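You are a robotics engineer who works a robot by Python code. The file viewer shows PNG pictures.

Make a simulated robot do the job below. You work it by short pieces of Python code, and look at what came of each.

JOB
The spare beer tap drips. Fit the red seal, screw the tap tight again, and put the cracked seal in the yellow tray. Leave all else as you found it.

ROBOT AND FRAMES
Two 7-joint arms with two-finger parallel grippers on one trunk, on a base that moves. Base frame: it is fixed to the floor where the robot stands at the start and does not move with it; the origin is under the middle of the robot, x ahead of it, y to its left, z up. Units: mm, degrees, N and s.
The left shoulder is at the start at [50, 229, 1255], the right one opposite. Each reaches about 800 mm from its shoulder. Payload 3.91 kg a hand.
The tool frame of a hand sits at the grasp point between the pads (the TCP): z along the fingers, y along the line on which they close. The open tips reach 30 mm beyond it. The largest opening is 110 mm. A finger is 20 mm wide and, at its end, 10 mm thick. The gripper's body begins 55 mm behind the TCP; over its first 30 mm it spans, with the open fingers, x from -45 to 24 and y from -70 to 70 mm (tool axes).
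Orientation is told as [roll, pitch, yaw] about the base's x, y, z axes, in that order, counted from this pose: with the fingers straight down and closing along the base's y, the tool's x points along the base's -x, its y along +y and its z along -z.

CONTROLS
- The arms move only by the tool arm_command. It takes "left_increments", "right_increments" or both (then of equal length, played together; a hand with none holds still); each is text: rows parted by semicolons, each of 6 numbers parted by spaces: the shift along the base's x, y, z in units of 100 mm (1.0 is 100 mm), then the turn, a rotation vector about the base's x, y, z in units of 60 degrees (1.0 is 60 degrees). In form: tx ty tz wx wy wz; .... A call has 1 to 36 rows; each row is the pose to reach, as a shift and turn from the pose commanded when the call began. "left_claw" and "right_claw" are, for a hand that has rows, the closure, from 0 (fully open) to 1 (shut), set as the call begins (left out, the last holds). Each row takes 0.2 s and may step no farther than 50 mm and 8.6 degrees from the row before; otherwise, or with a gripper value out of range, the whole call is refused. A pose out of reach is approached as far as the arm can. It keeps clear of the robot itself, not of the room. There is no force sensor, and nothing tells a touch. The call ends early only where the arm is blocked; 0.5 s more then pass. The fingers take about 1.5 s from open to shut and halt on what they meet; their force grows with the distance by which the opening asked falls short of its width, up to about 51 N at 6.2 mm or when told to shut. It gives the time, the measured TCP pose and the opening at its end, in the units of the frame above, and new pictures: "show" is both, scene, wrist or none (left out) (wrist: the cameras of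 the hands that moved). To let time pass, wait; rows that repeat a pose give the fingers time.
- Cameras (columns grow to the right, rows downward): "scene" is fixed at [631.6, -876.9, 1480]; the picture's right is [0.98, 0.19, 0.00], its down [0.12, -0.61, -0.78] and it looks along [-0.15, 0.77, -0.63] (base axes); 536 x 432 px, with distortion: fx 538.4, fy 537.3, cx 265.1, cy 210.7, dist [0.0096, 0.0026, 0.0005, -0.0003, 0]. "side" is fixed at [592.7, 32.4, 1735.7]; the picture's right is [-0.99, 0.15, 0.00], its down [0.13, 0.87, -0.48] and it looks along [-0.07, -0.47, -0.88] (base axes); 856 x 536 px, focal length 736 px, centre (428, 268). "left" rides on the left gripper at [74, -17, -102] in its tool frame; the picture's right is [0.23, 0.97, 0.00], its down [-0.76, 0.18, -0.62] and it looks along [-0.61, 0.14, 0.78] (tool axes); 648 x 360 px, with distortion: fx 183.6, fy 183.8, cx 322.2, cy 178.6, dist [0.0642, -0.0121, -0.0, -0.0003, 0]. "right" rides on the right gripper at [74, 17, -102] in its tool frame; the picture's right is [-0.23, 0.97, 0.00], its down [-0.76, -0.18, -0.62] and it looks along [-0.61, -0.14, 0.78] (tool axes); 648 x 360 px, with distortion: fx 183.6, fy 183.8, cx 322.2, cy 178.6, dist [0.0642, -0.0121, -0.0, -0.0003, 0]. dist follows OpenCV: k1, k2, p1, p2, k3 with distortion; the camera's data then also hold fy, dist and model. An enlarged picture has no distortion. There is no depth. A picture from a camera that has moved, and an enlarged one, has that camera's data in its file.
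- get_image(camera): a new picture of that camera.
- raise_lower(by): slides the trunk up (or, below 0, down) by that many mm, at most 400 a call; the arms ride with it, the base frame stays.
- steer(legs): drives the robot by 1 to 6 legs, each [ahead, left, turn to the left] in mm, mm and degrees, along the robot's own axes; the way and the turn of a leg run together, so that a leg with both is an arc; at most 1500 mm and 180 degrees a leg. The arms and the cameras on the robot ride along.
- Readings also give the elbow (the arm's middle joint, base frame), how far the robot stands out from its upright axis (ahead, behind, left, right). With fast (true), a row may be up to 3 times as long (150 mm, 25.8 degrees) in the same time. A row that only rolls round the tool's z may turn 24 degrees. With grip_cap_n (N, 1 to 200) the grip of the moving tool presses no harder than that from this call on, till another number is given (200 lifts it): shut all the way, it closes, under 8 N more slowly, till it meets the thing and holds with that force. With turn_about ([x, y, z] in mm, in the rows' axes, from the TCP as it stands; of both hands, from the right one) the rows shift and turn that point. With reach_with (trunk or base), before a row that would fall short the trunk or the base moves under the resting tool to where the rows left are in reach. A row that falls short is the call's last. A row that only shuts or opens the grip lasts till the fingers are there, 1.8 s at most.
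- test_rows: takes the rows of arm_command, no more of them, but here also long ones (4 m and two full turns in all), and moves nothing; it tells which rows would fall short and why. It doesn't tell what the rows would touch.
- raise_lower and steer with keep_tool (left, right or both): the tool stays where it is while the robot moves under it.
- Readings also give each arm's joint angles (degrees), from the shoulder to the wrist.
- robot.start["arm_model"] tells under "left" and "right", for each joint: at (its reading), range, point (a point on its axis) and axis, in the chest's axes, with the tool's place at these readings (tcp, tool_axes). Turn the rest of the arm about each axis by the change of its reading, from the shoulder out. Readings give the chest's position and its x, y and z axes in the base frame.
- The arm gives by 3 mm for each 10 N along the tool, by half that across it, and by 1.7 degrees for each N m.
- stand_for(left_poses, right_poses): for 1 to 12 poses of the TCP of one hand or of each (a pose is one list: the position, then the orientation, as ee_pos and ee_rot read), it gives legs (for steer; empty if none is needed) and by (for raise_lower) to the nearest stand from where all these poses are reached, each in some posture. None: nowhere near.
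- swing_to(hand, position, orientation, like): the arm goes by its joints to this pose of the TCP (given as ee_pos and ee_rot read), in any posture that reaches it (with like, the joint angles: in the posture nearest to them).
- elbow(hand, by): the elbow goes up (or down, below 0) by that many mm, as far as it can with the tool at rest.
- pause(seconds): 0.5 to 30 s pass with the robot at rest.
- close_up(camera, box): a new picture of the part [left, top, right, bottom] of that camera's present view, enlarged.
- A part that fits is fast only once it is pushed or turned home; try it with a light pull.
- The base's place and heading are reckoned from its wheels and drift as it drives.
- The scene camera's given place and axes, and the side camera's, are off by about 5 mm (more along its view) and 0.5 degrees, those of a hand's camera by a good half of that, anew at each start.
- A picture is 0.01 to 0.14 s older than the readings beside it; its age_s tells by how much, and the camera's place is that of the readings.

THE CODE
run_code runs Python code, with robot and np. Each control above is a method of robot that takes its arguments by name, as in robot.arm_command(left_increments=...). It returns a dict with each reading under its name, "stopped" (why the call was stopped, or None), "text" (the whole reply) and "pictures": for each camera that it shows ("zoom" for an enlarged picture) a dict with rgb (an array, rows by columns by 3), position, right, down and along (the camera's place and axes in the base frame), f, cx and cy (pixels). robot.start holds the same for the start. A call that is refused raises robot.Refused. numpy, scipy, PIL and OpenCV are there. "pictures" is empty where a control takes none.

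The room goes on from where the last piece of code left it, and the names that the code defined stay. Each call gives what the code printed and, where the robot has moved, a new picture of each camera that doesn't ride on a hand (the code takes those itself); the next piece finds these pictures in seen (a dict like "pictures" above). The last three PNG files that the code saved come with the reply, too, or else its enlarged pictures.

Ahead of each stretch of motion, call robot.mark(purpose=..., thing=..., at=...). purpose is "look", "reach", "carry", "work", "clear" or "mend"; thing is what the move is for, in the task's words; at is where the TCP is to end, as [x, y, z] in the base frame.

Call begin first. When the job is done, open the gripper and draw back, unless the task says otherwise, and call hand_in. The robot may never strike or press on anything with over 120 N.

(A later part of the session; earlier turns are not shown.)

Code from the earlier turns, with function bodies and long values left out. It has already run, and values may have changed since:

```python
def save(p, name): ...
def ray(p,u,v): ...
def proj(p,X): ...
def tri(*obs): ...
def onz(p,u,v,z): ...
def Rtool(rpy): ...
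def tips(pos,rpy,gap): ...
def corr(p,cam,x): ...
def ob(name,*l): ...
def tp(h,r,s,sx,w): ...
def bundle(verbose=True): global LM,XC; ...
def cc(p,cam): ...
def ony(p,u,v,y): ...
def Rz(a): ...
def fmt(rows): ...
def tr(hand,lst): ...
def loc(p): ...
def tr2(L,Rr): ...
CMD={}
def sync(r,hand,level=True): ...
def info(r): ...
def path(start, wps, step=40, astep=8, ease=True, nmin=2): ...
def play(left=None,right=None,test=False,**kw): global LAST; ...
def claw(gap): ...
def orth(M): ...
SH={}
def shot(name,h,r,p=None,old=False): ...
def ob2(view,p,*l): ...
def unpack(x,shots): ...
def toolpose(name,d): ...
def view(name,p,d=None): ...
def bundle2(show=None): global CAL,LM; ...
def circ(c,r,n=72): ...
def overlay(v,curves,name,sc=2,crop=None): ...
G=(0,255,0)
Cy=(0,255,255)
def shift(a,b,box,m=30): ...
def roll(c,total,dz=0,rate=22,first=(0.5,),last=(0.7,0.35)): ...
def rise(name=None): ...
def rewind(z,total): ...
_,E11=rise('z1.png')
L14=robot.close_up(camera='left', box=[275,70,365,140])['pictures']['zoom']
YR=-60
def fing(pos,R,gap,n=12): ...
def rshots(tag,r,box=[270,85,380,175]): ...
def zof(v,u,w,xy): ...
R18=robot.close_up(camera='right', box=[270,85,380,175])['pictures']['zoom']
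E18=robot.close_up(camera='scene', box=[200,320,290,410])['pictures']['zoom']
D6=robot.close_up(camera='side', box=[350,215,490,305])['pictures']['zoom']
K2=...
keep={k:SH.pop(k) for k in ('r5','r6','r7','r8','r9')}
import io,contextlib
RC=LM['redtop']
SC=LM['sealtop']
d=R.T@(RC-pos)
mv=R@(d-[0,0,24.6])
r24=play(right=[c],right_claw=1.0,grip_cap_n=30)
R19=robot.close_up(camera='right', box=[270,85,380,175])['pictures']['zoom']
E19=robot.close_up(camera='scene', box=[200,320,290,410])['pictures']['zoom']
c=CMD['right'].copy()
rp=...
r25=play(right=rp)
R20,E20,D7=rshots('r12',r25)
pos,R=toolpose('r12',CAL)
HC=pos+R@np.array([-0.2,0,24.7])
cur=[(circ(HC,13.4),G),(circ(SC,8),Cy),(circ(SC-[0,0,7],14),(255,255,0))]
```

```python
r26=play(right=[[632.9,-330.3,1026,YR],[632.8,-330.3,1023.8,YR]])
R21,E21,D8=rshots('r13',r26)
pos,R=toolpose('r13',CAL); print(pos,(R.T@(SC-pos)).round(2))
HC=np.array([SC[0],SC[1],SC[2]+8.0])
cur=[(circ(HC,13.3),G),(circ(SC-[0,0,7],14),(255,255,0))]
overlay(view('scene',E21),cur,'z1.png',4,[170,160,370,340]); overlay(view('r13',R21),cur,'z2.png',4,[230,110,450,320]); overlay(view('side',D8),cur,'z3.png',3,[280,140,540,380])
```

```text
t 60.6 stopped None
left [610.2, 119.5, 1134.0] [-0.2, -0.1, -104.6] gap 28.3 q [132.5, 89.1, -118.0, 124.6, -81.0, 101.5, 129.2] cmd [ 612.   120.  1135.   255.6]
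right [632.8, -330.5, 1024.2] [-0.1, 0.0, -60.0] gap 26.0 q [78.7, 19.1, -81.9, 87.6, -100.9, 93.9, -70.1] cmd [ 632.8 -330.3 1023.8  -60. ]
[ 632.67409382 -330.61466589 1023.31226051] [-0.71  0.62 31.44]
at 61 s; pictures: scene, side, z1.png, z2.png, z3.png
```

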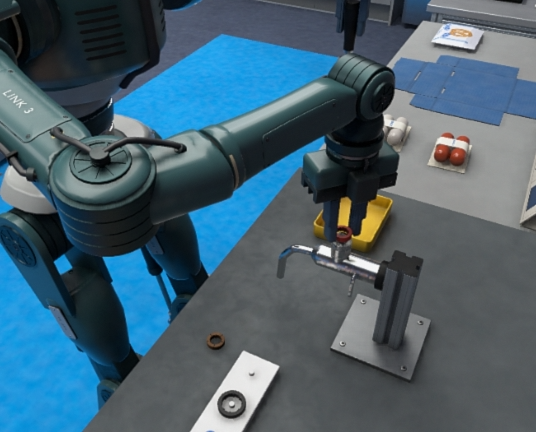

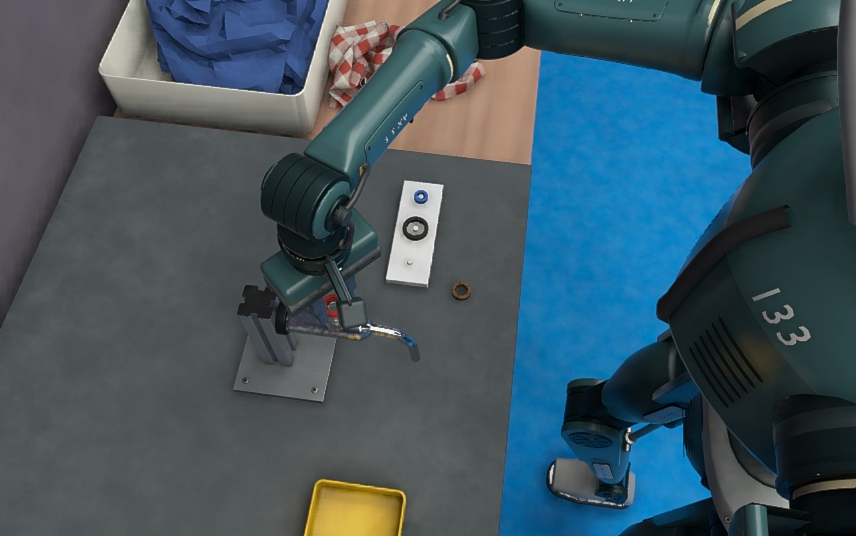

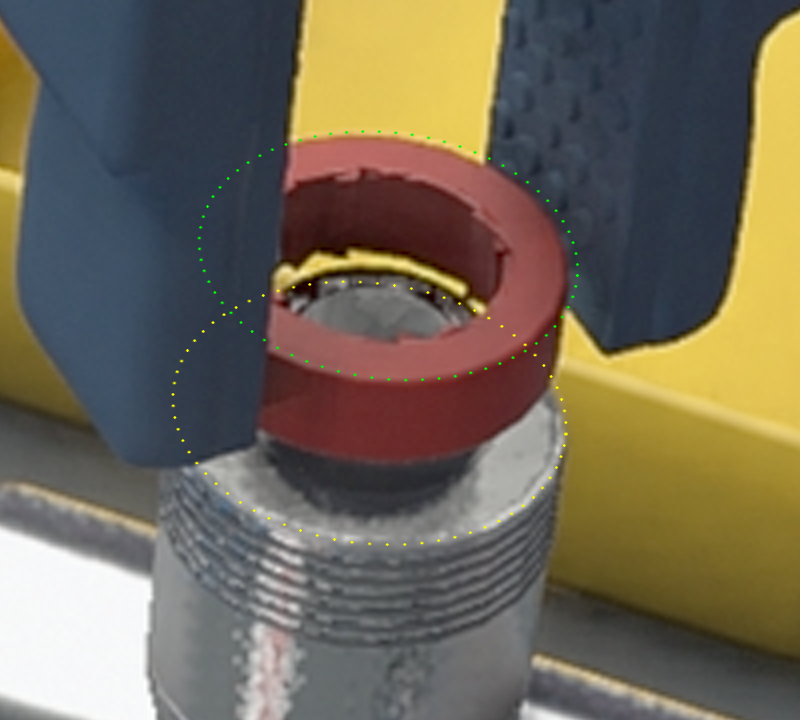

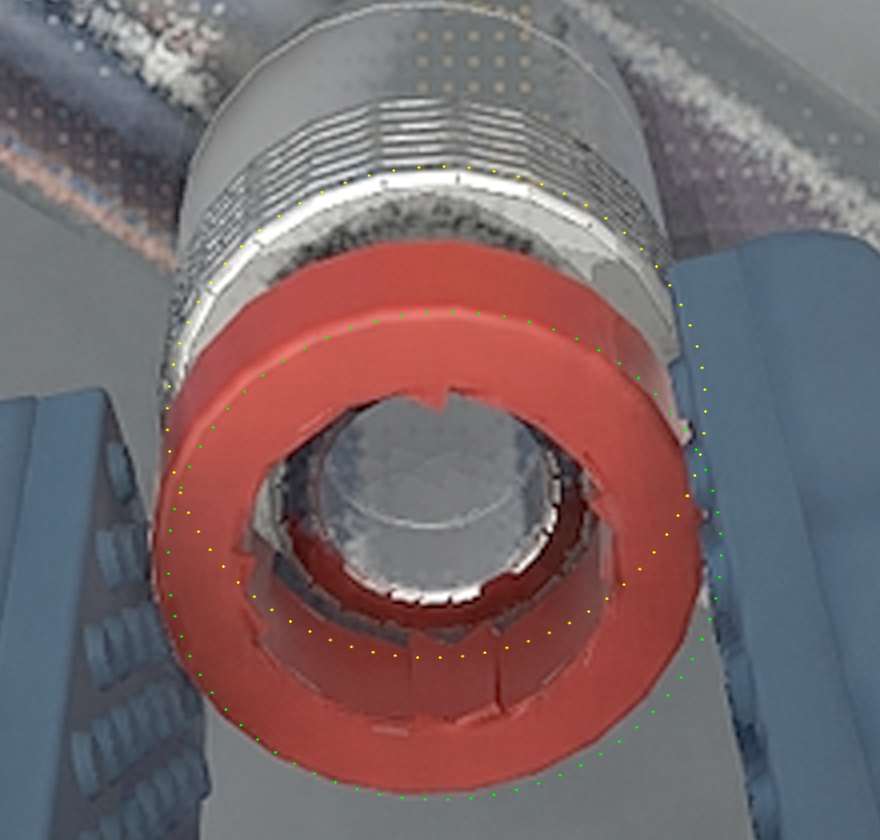

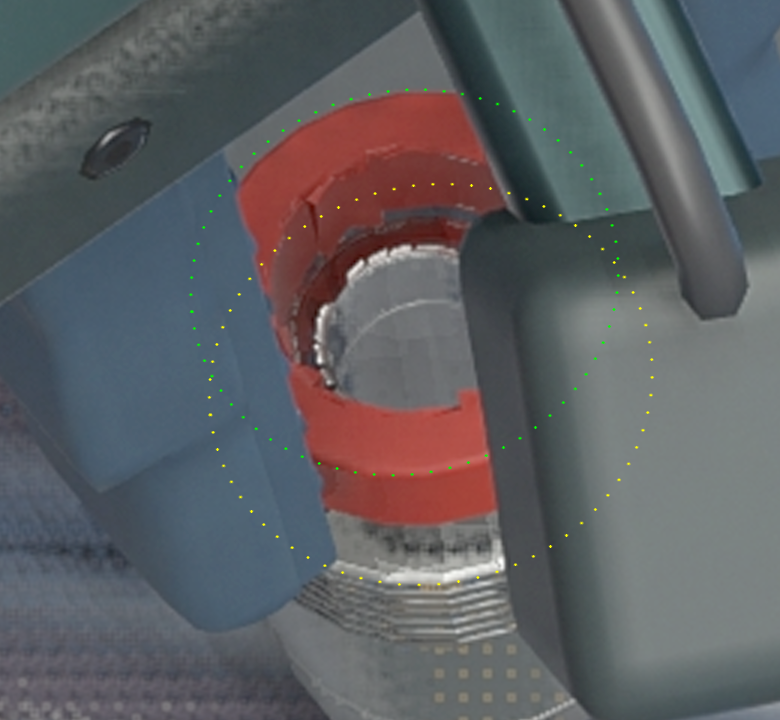

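```python
robot.mark(purpose='work',thing='red seal (press home)',at=[633.4,-330.4,1016])
X,Y=633.35,-330.3
r27=play(right=[[X,Y,z,YR] for z in (1023.2,1021.5,1019,1016.5,1014,1012.2)])
R22,E22,D9=rshots('r14',r27)
pos,R=toolpose('r14',CAL); print(pos,(R.T@(SC-pos)).round(2))
cur=[(circ(SC,13.3),G),(circ(SC-[0,0,7],14),(255,255,0))]
overlay(view('scene',E22),cur,'z1.png',4,[170,160,370,340]); overlay(view('r14',R22),cur,'z2.png',4,[230,110,450,320]); overlay(view('side',D9),cur,'z3.png',3,[280,140,540,380])
```

```text
t 61.9 stopped None
left [609.6, 119.5, 1134.3] [-0.2, -0.1, -104.6] gap 28.3 q [132.5, 89.0, -118.0, 124.6, -81.0, 101.5, 129.2] cmd [ 612.   120.  1135.   255.6]
right [632.4, -330.1, 1016.6] [-0.1, -0.2, -60.0] gap 26.0 q [78.1, 18.9, -82.3, 87.1, -101.5, 93.1, -70.3] cmd [ 633.4 -330.3 1012.2  -60. ]
[ 632.44465666 -330.32186466 1015.60424932] [-1.02  0.69 23.73]
at 62 s; pictures: scene, side, z1.png, z2.png, z3.png
```

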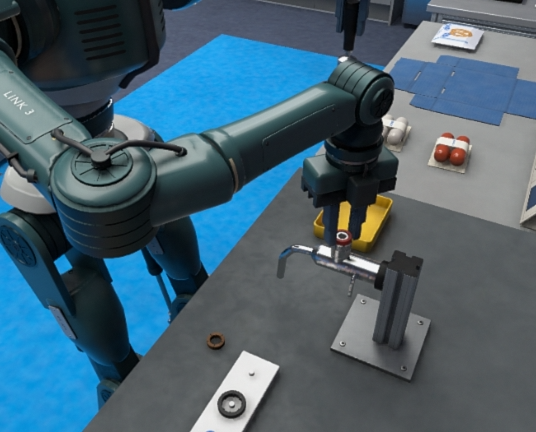

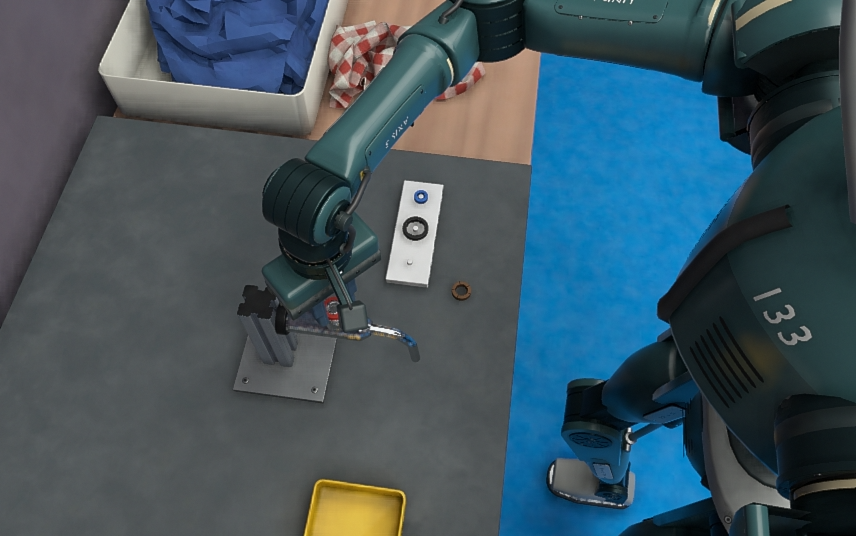

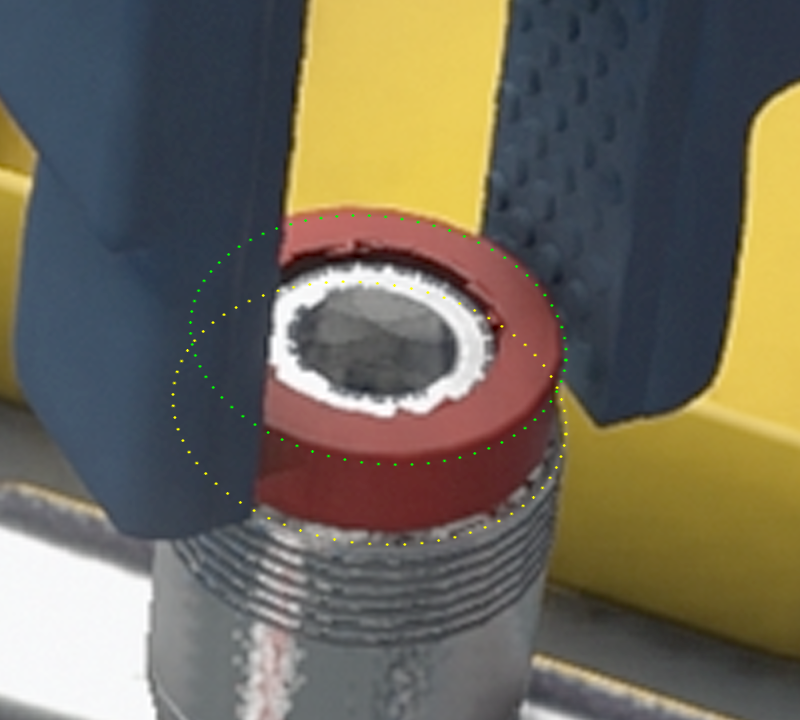

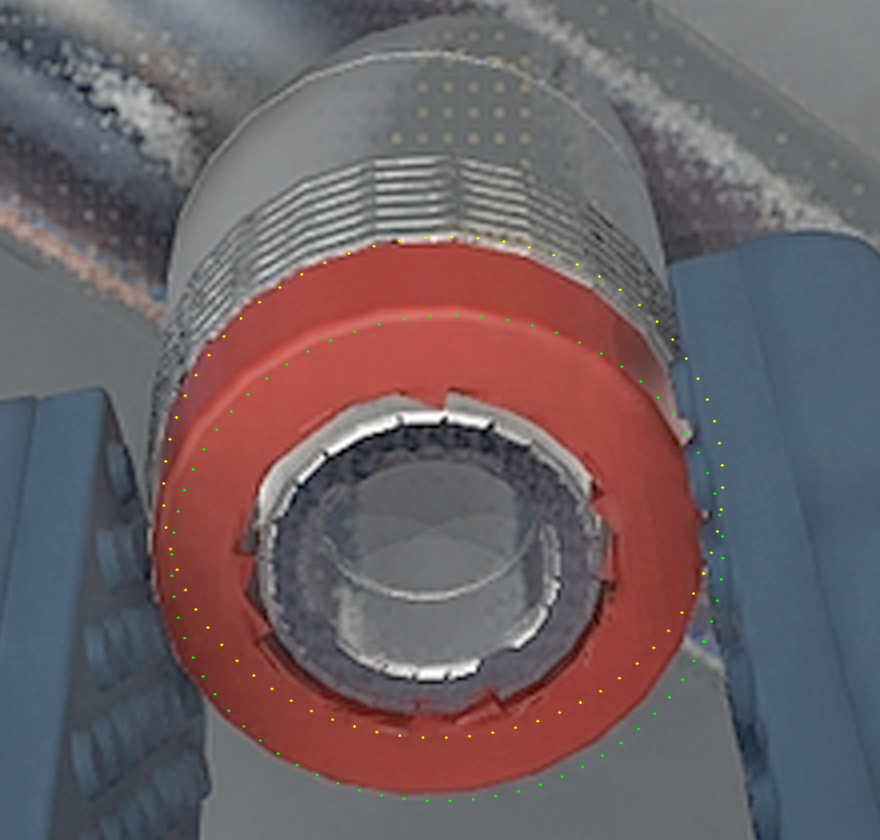

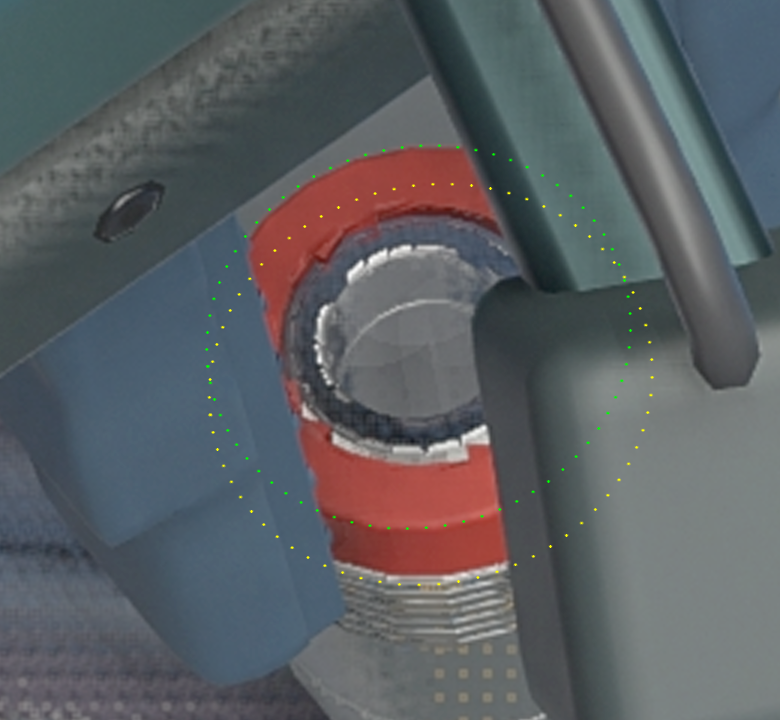

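```python
X,Y=633.8,-330.8
r28=play(right=[[X,Y,1011,YR],[X,Y,1009.8,YR]])
E23=robot.close_up(camera='scene', box=[298,185,388,275])['pictures']['zoom']
robot.mark(purpose='work',thing='red seal (light pull)',at=[633.6,-330.8,1018])
r29=play(right=[[X,Y,1014.5,YR],[X,Y,1018.2,YR]])
R24,E24,D10=rshots('r15',r29)
print(shift(E22,E23,(240,205,315,270),m=15),shift(E22,E24,(240,205,315,270),m=15))
cur=[(circ(SC,13.3),G),(circ(SC-[0,0,7],14),(255,255,0))]
overlay(view('scene',E23),cur,'z1.png',4,[170,160,370,340]); overlay(view('scene',E24),cur,'z2.png',4,[170,160,370,340]); overlay(view('r15',R24),[],'z3.png',4,[230,110,450,320])
```

```text
t 62.4 stopped None
left [610.1, 118.9, 1135.2] [-0.2, -0.1, -104.6] gap 28.3 q [132.4, 89.1, -118.0, 124.6, -81.0, 101.5, 129.2] cmd [ 612.   120.  1135.   255.6]
right [632.4, -330.1, 1016.6] [0.1, 0.0, -59.8] gap 26.0 q [78.0, 19.0, -82.3, 87.1, -101.5, 93.1, -70.4] cmd [ 633.8 -330.8 1009.8  -60. ]
t 63.3 stopped None
left [611.3, 119.8, 1134.1] [-0.2, -0.1, -104.6] gap 28.3 q [132.5, 89.0, -118.0, 124.6, -80.9, 101.6, 129.2] cmd [ 612.   120.  1135.   255.6]
right [633.6, -331.6, 1018.8] [0.1, -0.1, -60.0] gap 26.0 q [78.3, 19.1, -82.2, 87.3, -101.3, 93.3, -70.3] cmd [ 633.8 -330.8 1018.2  -60. ]
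(0.02, 0.01, 1.0) (0.46, 0.01, 0.8)
at 63 s; pictures: scene, side, z1.png, z2.png, z3.png
```

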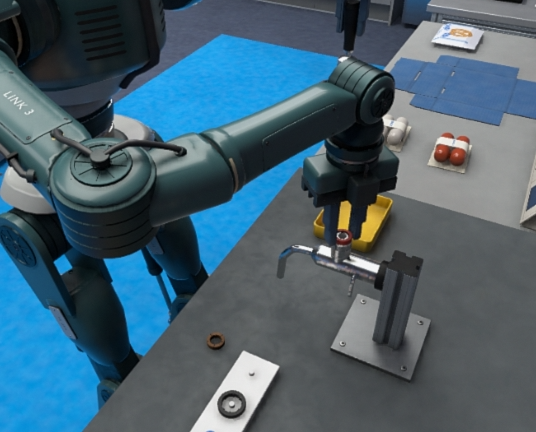

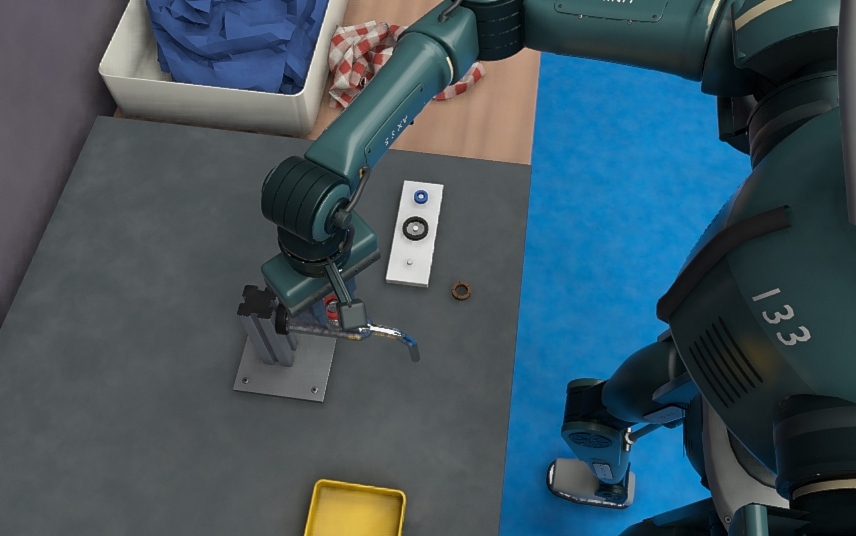

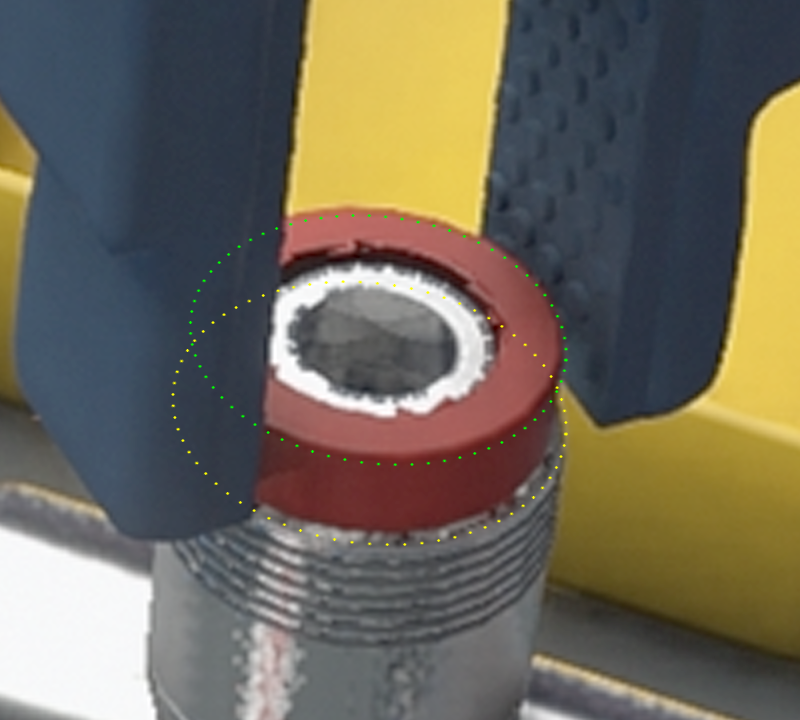

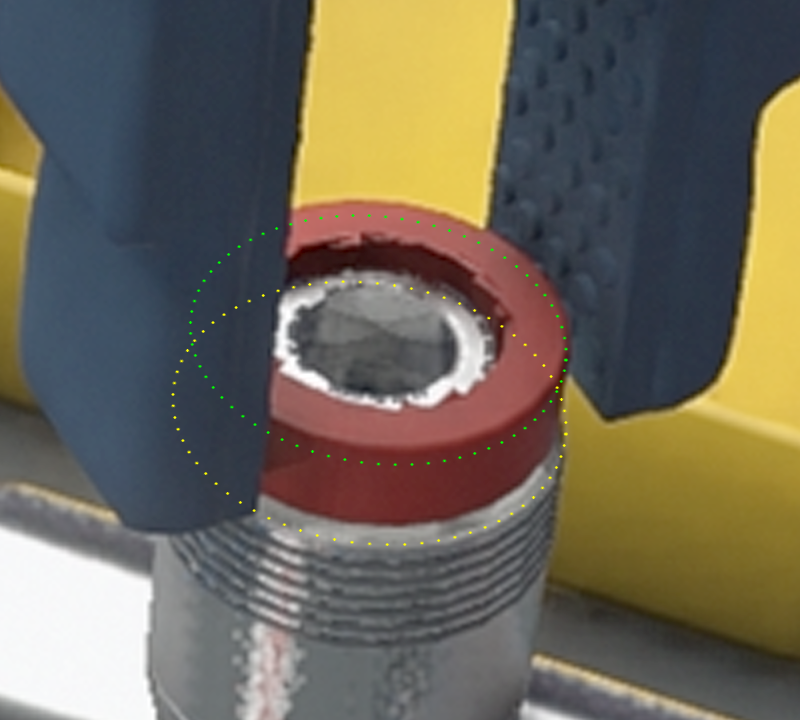

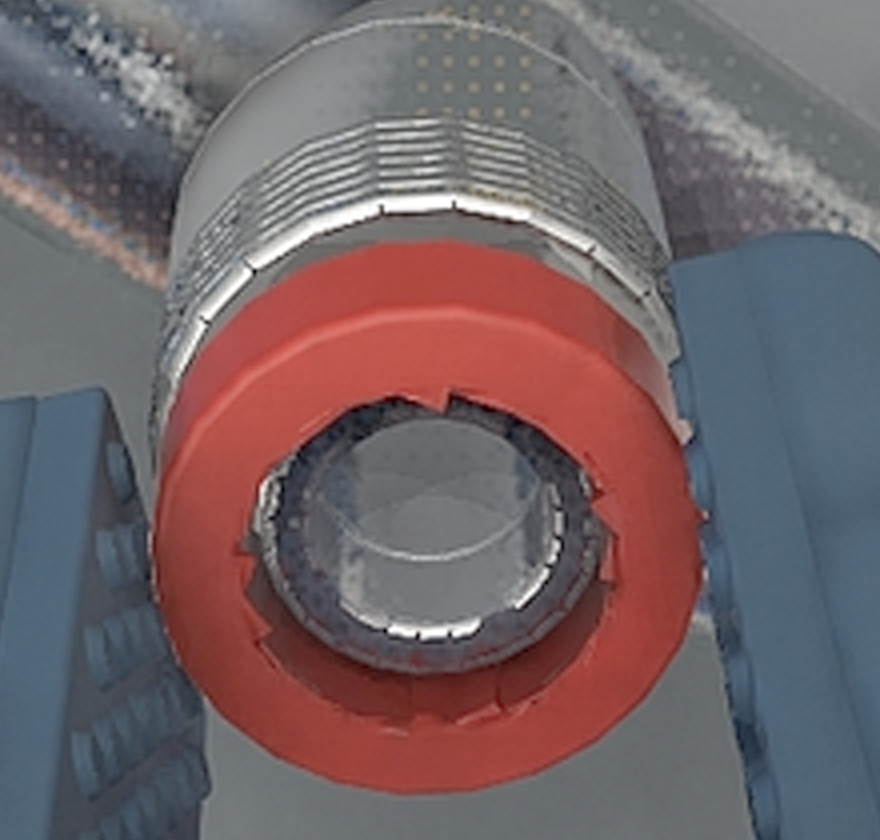

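```python
robot.mark(purpose='work',thing='red seal (press home)',at=[633.5,-330.7,1016])
X,Y=633.7,-330.6
r30=play(right=[[X,Y,1016,YR],[X,Y,1012.5,YR]])
R25,E25,D11=rshots('r16',r30)
overlay(view('scene',E25),cur,'z1.png',4,[170,160,370,340]); overlay(view('side',D11),cur,'z2.png',3,[280,140,540,380]); overlay(view('r16',R25),[],'z3.png',4,[230,110,450,320])
```

```text
t 63.9 stopped None
left [610.8, 119.8, 1134.4] [-0.2, -0.1, -104.6] gap 28.3 q [132.5, 89.0, -118.0, 124.6, -81.0, 101.5, 129.2] cmd [ 612.   120.  1135.   255.6]
right [633.9, -330.5, 1014.9] [0.2, -0.2, -60.0] gap 26.0 q [78.1, 19.0, -82.3, 87.2, -101.5, 93.0, -70.3] cmd [ 633.7 -330.6 1012.5  -60. ]
at 64 s; pictures: scene, side, z1.png, z2.png, z3.png
```

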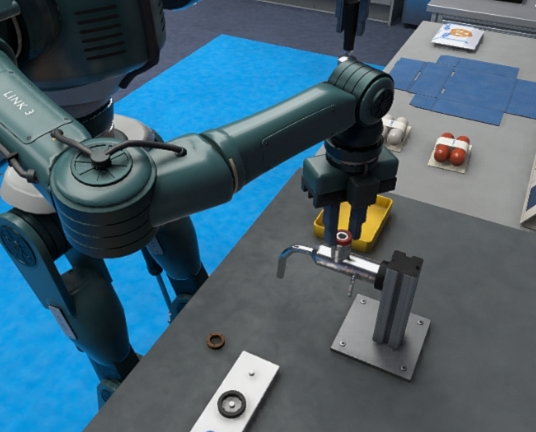

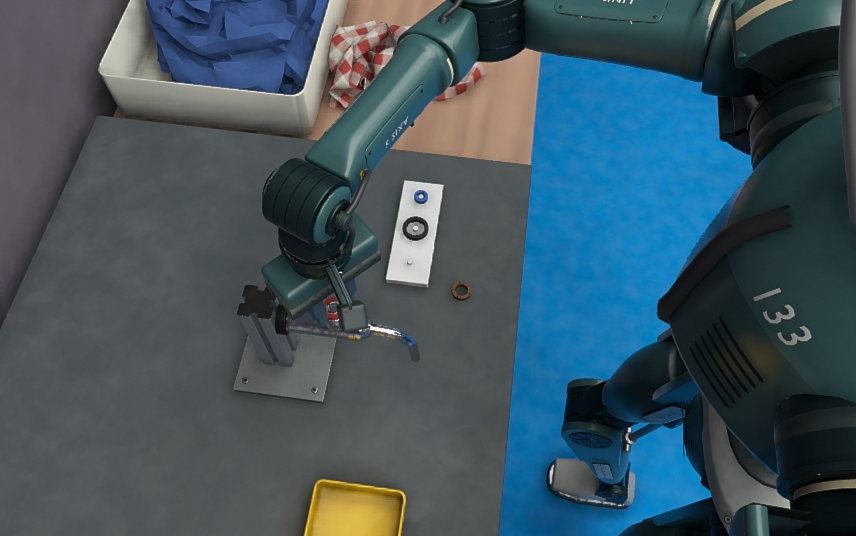

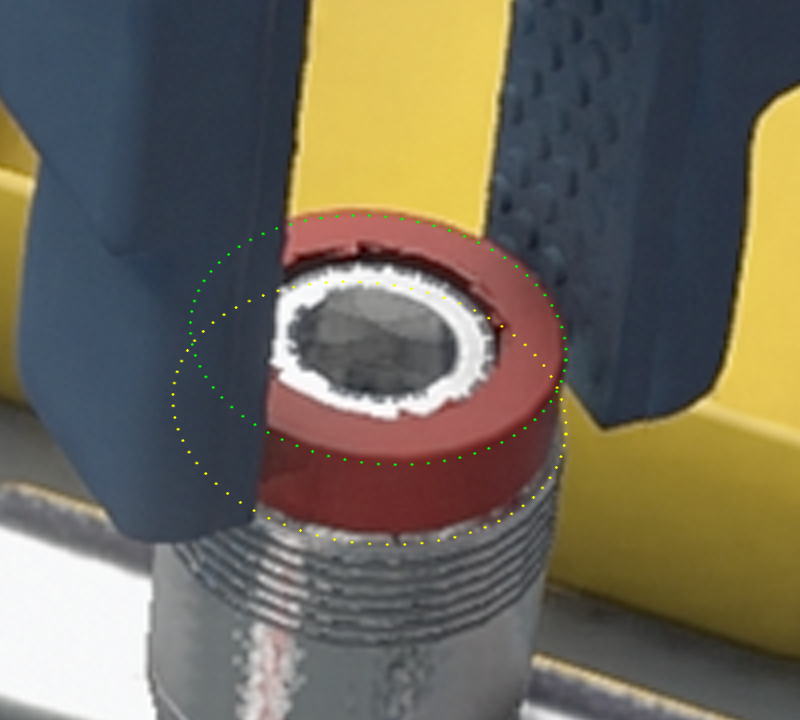

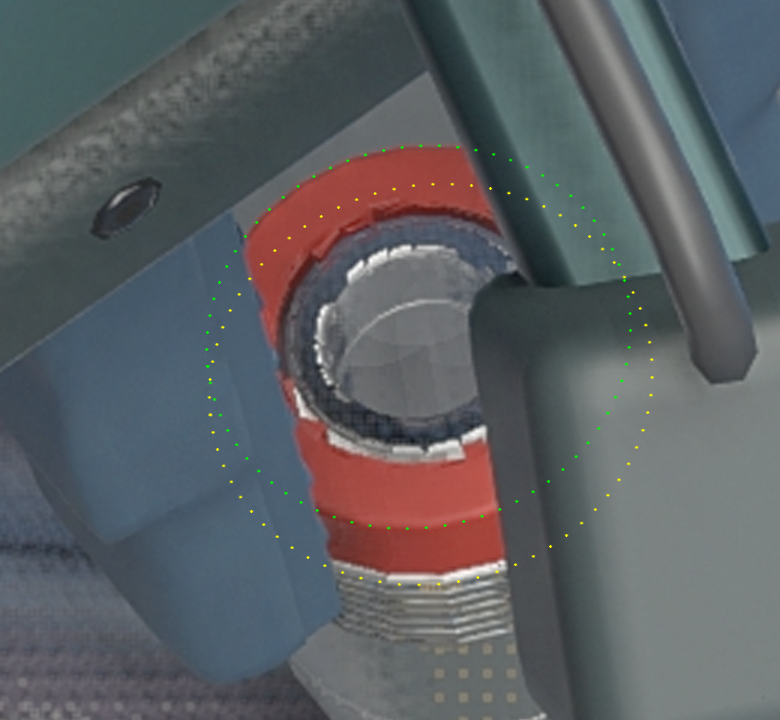

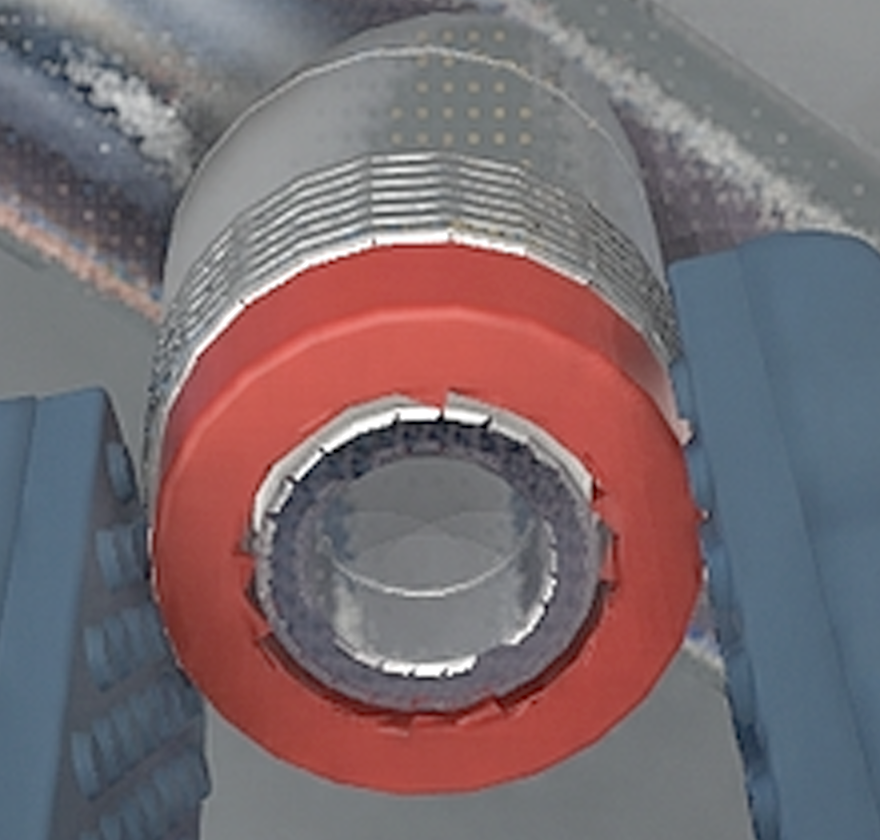

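```python
robot.mark(purpose='clear',thing='red seal',at=[625,-338,1046])
play(right=[[X,Y,1015.8,YR]])
play(right=[CMD['right']],right_claw=claw(40))
r31=play(right=[[X,Y,1022,YR],[X,Y,1034,YR],[630,-333,1044,YR]])
R26,E26,D12=rshots('r17',r31); save(R26,'z1.png'); save(E26,'z2.png')
L15=robot.close_up(camera='left', box=[275,70,365,140])['pictures']['zoom']; save(L15,'z3.png')
print('bonnet in the left hand',shift(L14,L15,(280,255,410,330),m=25))
rp=path(CMD['right'],[[560,-368,1022,YR],[490,-400,955,YR],[466,-409,905,YR],[465,-409.6,885,YR]],step=36)
lp=path(CMD['left'],[[634,-290,1140,255.6],[634,-324,1132,255.6],[634,-330.9,1116,255.6]],step=38)
lp=np.vstack([[CMD['left']]*1,lp])
play(left=lp,right=rp,test=True)
play(left=np.vstack([lp,[[634,-330.9,1082,a] for a in (255.6,170,90,10,-69.4)]]),right=rp,test=True)
```

```text
t 64.3 stopped None
left [611.3, 119.7, 1133.8] [-0.2, -0.1, -104.6] gap 28.3 q [132.5, 89.1, -118.0, 124.6, -81.0, 101.5, 129.2] cmd [ 612.   120.  1135.   255.6]
right [634.0, -330.5, 1015.0] [0.1, -0.1, -60.0] gap 26.0 q [78.1, 19.0, -82.3, 87.2, -101.4, 93.1, -70.2] cmd [ 633.7 -330.6 1015.8  -60. ]
t 64.9 stopped None
left [611.4, 119.8, 1134.0] [-0.2, -0.1, -104.6] gap 28.3 q [132.5, 89.0, -118.0, 124.6, -81.0, 101.5, 129.2] cmd [ 612.   120.  1135.   255.6]
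right [634.1, -330.5, 1014.9] [0.1, -0.1, -60.0] gap 39.9 q [78.1, 18.9, -82.3, 87.2, -101.4, 93.1, -70.3] cmd [ 633.7 -330.6 1015.8  -60. ]
t 65.9 stopped None
left [611.3, 119.7, 1134.0] [-0.2, -0.1, -104.6] gap 28.3 q [132.5, 89.0, -118.0, 124.6, -81.0, 101.5, 129.2] cmd [ 612.   120.  1135.   255.6]
right [630.6, -332.8, 1044.5] [0.1, -0.2, -60.0] gap 39.9 q [80.5, 19.9, -80.7, 89.1, -99.1, 95.8, -69.5] cmd [ 630. -333. 1044.  -60.]
bonnet in the left hand (0.66, -1.12, 0.94)
15 rows: every row is in reach
20 rows: every row is in reach
at 66 s; pictures: scene, side, z1.png, z2.png, z3.png
```

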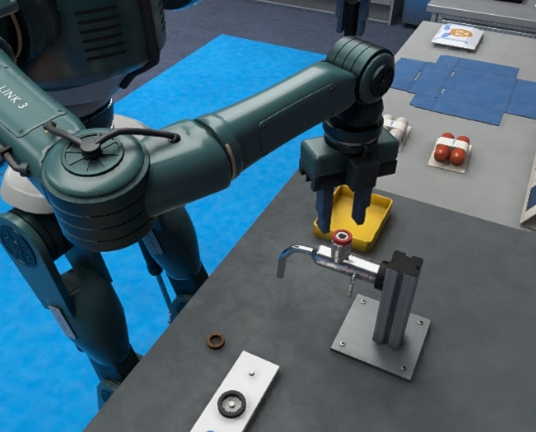

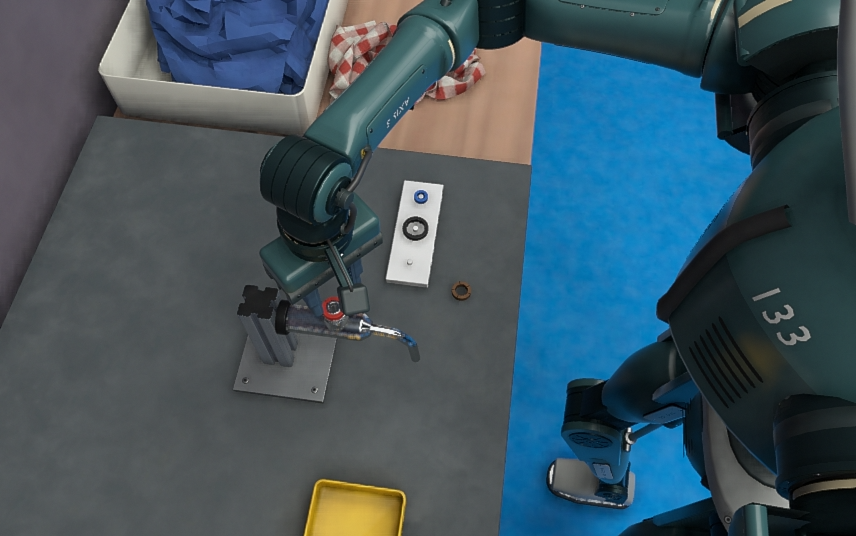

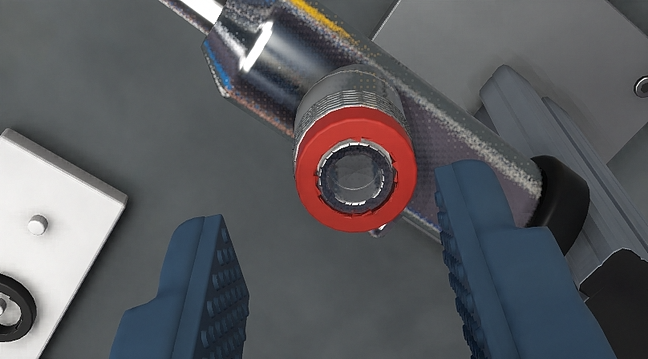

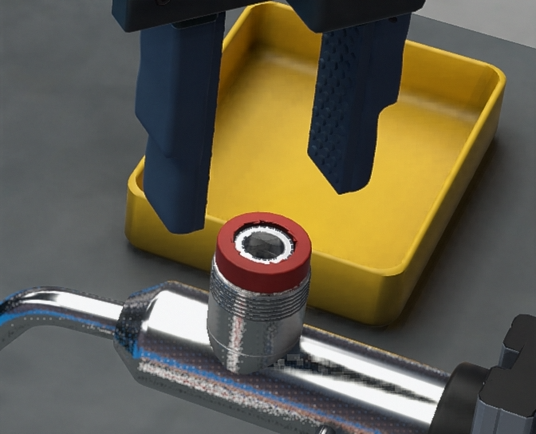

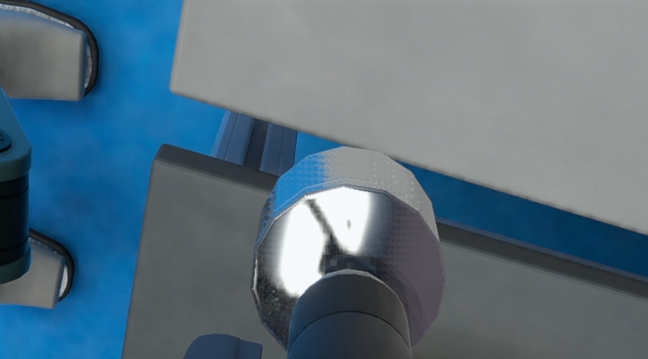

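```python
robot.mark(purpose='carry',thing='tap bonnet',at=[633.5,-331,1082])
lp=path(CMD['left'],[[632,-280,1138,255.6],[634,-322,1128,255.6],[634,-330.7,1114,255.6]],step=38)
lp=np.vstack([lp,[[634,-330.7,1106,255.6]]])
r32=play(left=lp,right=rp)
E27=robot.close_up(camera='scene', box=[298,205,388,295])['pictures']['zoom']; save(E27,'z1.png')
L16=robot.close_up(camera='left', box=[275,70,365,140])['pictures']['zoom']; save(L16,'z2.png')
Rg=robot.get_image(camera='right')['pictures']['right']; save(Rg,'z3.png')
shot('l4','left',r32,L16); print(SH['l4'][1])
s=shift(E11,E27,(228,55,322,112),m=70); print(s)
v=view('scene',E27); b=np.array([633.4,-331,1018.6]); J=np.array([proj(v,b+e)[0]-proj(v,b)[0] for e in np.eye(3)]).T; print(J)
```

```text
t 69.3 stopped None
left [632.6, -331.6, 1106.0] [-0.2, -0.1, -104.6] gap 28.3 q [109.8, 1.7, -110.7, 74.7, -64.9, 77.1, 159.4] cmd [ 634.  -330.7 1106.   255.6]
right [464.3, -409.9, 884.8] [0.1, -0.1, -60.0] gap 39.9 q [59.7, 47.5, -91.9, 118.2, -119.9, 79.0, -63.5] cmd [ 465.  -409.6  885.   -60. ]
[ 632.82491015 -331.33260136 1106.21724649]
(6.18, -52.98, 0.97)
[[ 3.60889469  0.22135502  0.32954773]
 [ 0.4005496  -2.28259896 -2.74533635]]
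at 69 s; pictures: scene, side, z1.png, z2.png, z3.png
```

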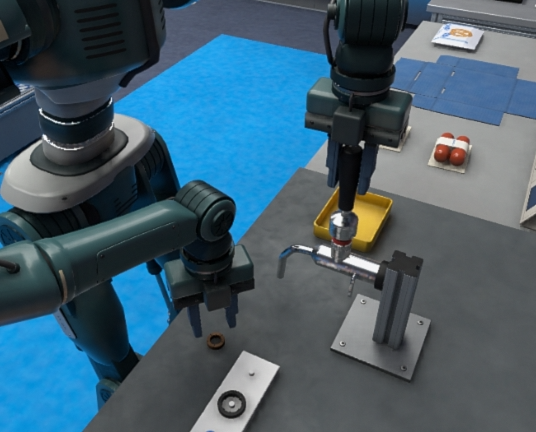

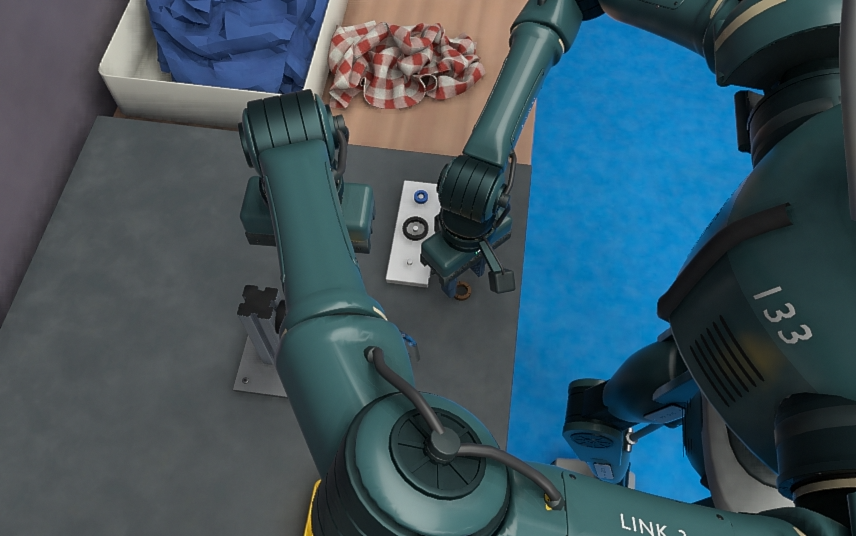

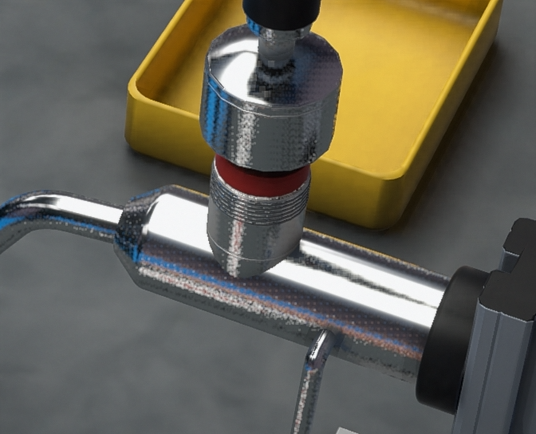

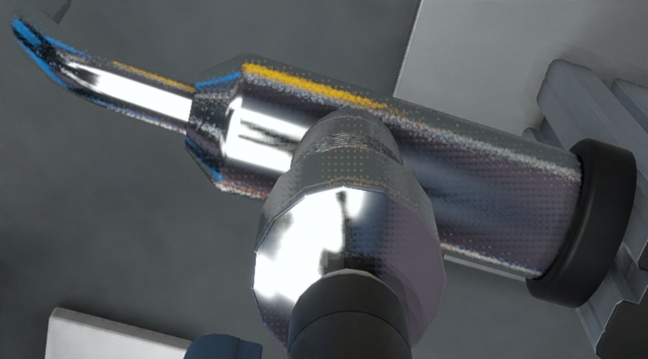

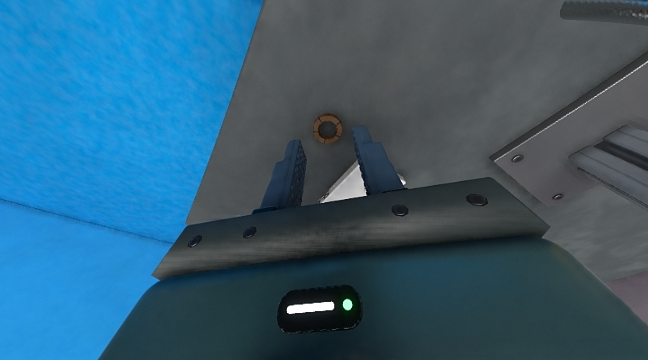

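```python
r33=play(left=[[634.1,-330.8,z,255.6] for z in (1102,1097,1091,1085.5,1082.5,1081.2)])
_,E28=rise('z1.png')
L17=robot.close_up(camera='left', box=[250,90,410,230])['pictures']['zoom']; save(L17,'z2.png')
```

```text
t 70.6 stopped None
left [633.2, -331.8, 1081.4] [-0.2, -0.1, -104.6] gap 28.3 q [107.7, 1.6, -112.1, 75.2, -66.5, 74.8, 159.9] cmd [ 634.1 -330.8 1081.2  255.6]
right [464.2, -409.9, 884.8] [0.1, -0.1, -60.0] gap 39.9 q [59.7, 47.5, -91.9, 118.2, -119.9, 79.0, -63.5] cmd [ 465.  -409.6  885.   -60. ]
shift (1.38, -12.31, 0.97) rise mm 4.54
at 71 s; pictures: scene, side, z1.png, z2.png
```

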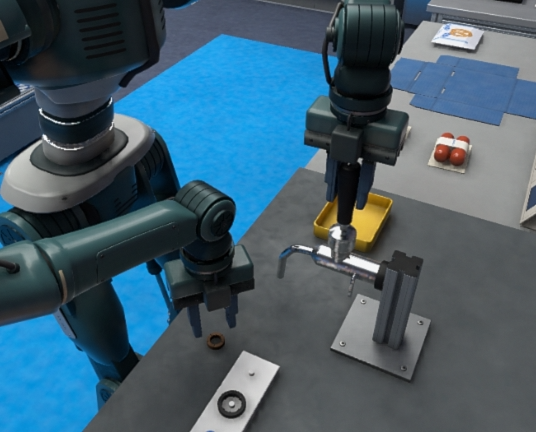

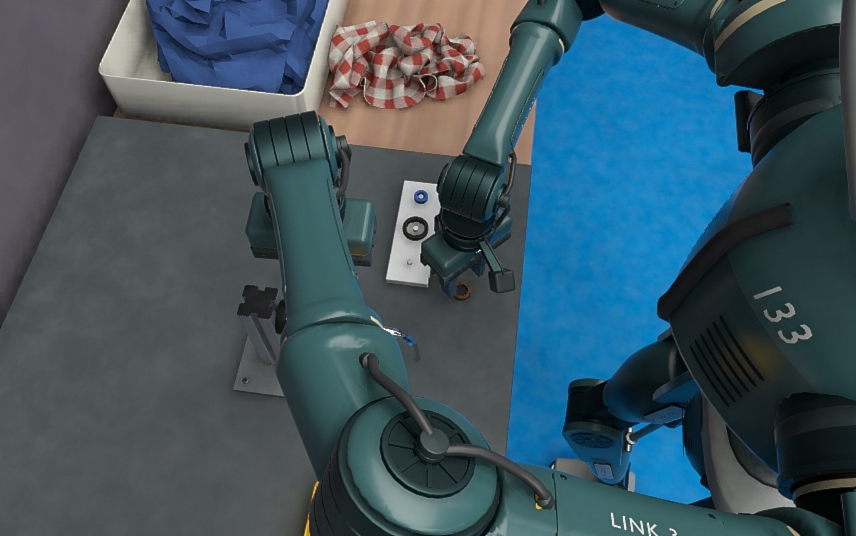

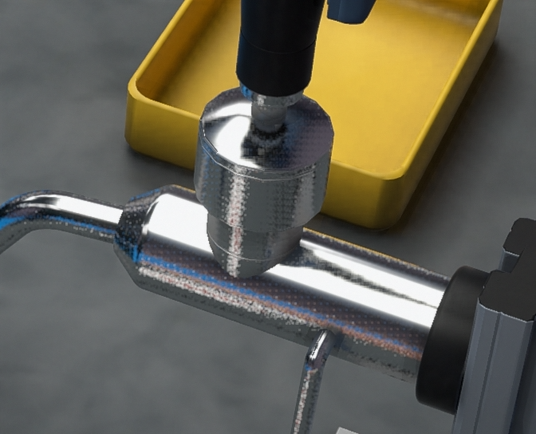

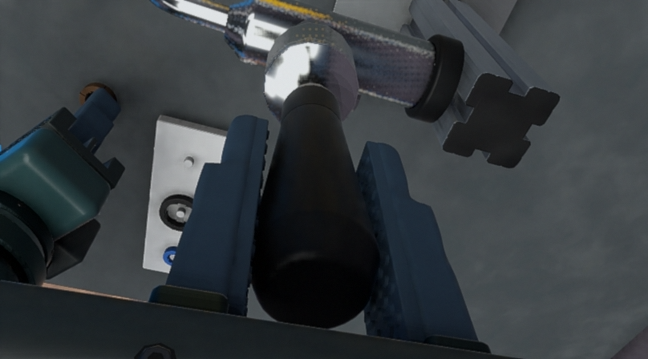

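```python
robot.mark(purpose='work',thing='tap bonnet (screw tight)',at=[633.5,-331,1080])
c=CMD['left'].copy()
rows=np.array(roll(c,-325,dz=-1.4,rate=21,first=(0.3,0.7))); rows[:,2]-=0.8
r34=play(left=rows,grip_cap_n=200)
_,E29=rise('z1.png')
```

```text
t 74.6 stopped None
left [633.2, -331.0, 1080.5] [-0.2, -0.1, -69.9] gap 28.3 q [94.9, 4.5, -94.1, 75.2, -84.2, 87.5, -162.0] cmd [ 634.1 -330.8 1079.   -69.4]
right [464.1, -409.8, 884.8] [0.1, -0.1, -60.0] gap 39.9 q [59.7, 47.5, -91.9, 118.2, -119.9, 79.0, -63.5] cmd [ 465.  -409.6  885.   -60. ]
shift (0.98, -8.73, 0.97) rise mm 3.22
at 75 s; pictures: scene, side, z1.png
```

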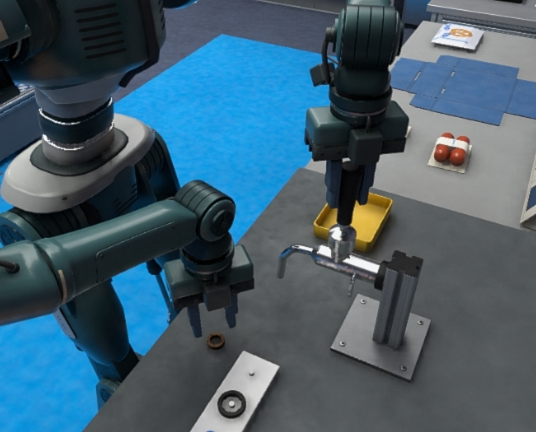

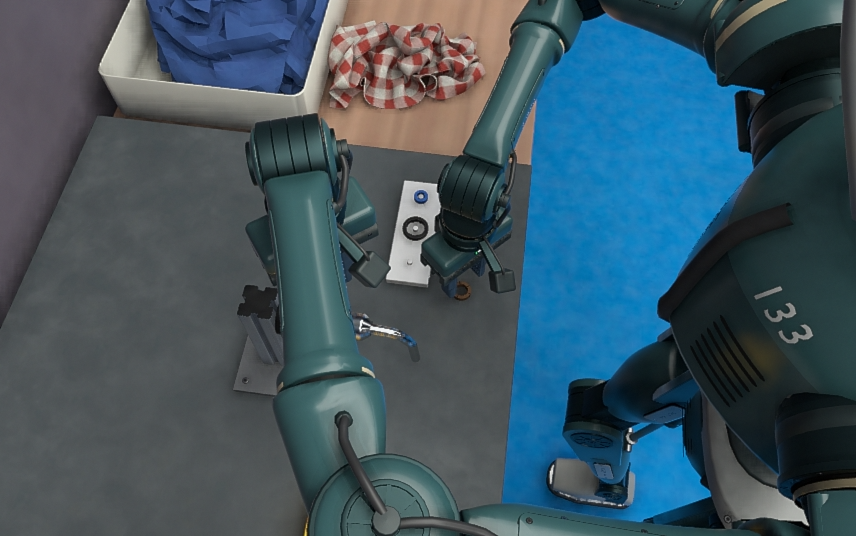

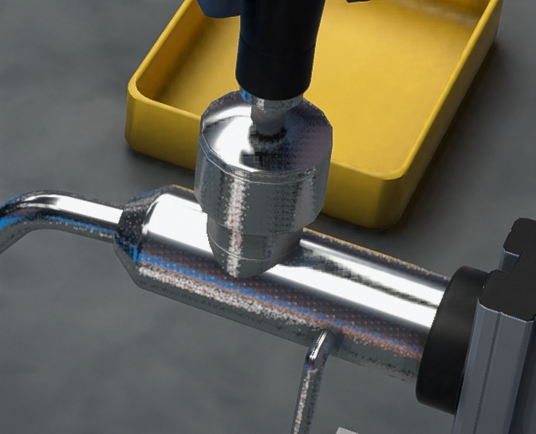

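```python
def rewind2(total):
    play(left=[CMD['left']],left_claw=claw(44))
    play(left=roll(CMD['left'],total,rate=23.5))
    return play(left=[CMD['left']],left_claw=1.0)
for k in range(2):
    robot.mark(purpose='work',thing='tap bonnet (regrip to screw further)',at=[633.5,-331,1078])
    rewind2(325)
    robot.mark(purpose='work',thing='tap bonnet (screw tight)',at=[633.5,-331,1077])
    r35=play(left=roll(CMD['left'],-325,dz=-1.35,rate=21))
    h_,E30=rise('z1.png')
    if r35['stopped'] or abs(h_-(3.22-1.35*(k+1)))>0.3: break
```

```text
t 75.1 stopped None
left [633.3, -331.0, 1076.2] [-0.1, -0.2, -69.6] gap 44.4 q [94.7, 4.5, -94.2, 75.3, -84.3, 87.3, -161.6] cmd [ 634.1 -330.8 1079.   -69.4]
right [464.2, -409.8, 884.8] [0.1, -0.1, -60.0] gap 39.9 q [59.7, 47.5, -91.9, 118.2, -119.9, 79.0, -63.5] cmd [ 465.  -409.6  885.   -60. ]
t 78.8 stopped None
left [633.5, -331.2, 1076.6] [-0.3, -0.1, -104.6] gap 44.4 q [107.3, 1.4, -112.3, 75.1, -66.7, 74.5, 159.8] cmd [ 634.1 -330.8 1079.   255.6]
right [464.2, -409.9, 884.7] [0.1, -0.1, -60.0] gap 39.9 q [59.7, 47.5, -91.9, 118.1, -120.0, 78.9, -63.5] cmd [ 465.  -409.6  885.   -60. ]
t 79.5 stopped None
left [633.9, -332.1, 1078.5] [-0.3, -0.1, -104.6] gap 28.8 q [107.3, 1.4, -112.3, 75.1, -66.7, 74.5, 159.9] cmd [ 634.1 -330.8 1079.   255.6]
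right [464.2, -409.8, 884.9] [0.1, -0.1, -60.0] gap 39.9 q [59.7, 47.5, -91.9, 118.2, -120.0, 78.9, -63.5] cmd [ 465.  -409.6  885.   -60. ]
t 83.5 stopped None
left [634.4, -332.1, 1077.6] [-0.2, -0.1, -69.7] gap 28.8 q [94.4, 4.5, -93.9, 75.1, -84.7, 87.6, -161.8] cmd [ 634.1 -330.8 1077.6  -69.4]
right [464.2, -409.9, 884.8] [0.1, -0.1, -60.0] gap 39.9 q [59.8, 47.6, -91.8, 118.3, -119.8, 79.0, -63.4] cmd [ 465.  -409.6  885.   -60. ]
shift (0.53, -5.11, 0.97) rise mm 1.89
t 84.0 stopped None
left [634.4, -332.2, 1077.6] [-0.2, -0.1, -69.7] gap 44.0 q [94.4, 4.4, -93.9, 75.1, -84.7, 87.6, -161.8] cmd [ 634.1 -330.8 1077.6  -69.4]
right [464.2, -409.9, 884.8] [0.1, -0.1, -60.0] gap 39.9 q [59.8, 47.6, -91.8, 118.3, -119.8, 79.0, -63.4] cmd [ 465.  -409.6  885.   -60. ]
t 87.6 stopped None
left [634.4, -332.0, 1077.5] [-0.1, -0.3, -104.5] gap 44.0 q [106.9, 1.9, -111.2, 75.3, -67.5, 75.1, 160.2] cmd [ 634.1 -330.8 1077.6  255.6]
right [464.2, -409.9, 884.8] [0.1, -0.1, -60.0] gap 39.9 q [60.0, 47.7, -91.7, 118.6, -119.5, 79.3, -63.4] cmd [ 465.  -409.6  885.   -60. ]
t 88.3 stopped None
left [634.3, -332.0, 1077.5] [0.0, -0.3, -104.5] gap 29.2 q [107.0, 1.9, -111.2, 75.3, -67.5, 75.1, 160.3] cmd [ 634.1 -330.8 1077.6  255.6]
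right [464.2, -409.9, 884.8] [0.1, -0.1, -60.0] gap 39.9 q [60.0, 47.7, -91.7, 118.6, -119.5, 79.3, -63.4] cmd [ 465.  -409.6  885.   -60. ]
t 92.1 stopped None
left [633.5, -332.0, 1075.1] [-0.1, -0.2, -69.3] gap 29.2 q [94.2, 4.6, -94.0, 75.4, -85.0, 87.4, -161.4] cmd [ 634.1 -330.8 1076.3  -69.4]
right [464.2, -409.9, 884.8] [0.1, -0.1, -60.0] gap 39.9 q [59.7, 47.5, -91.9, 118.2, -119.9, 79.0, -63.5] cmd [ 465.  -409.6  885.   -60. ]
shift (0.12, -1.41, 0.97) rise mm 0.52
at 92 s; pictures: scene, side, z1.png
```

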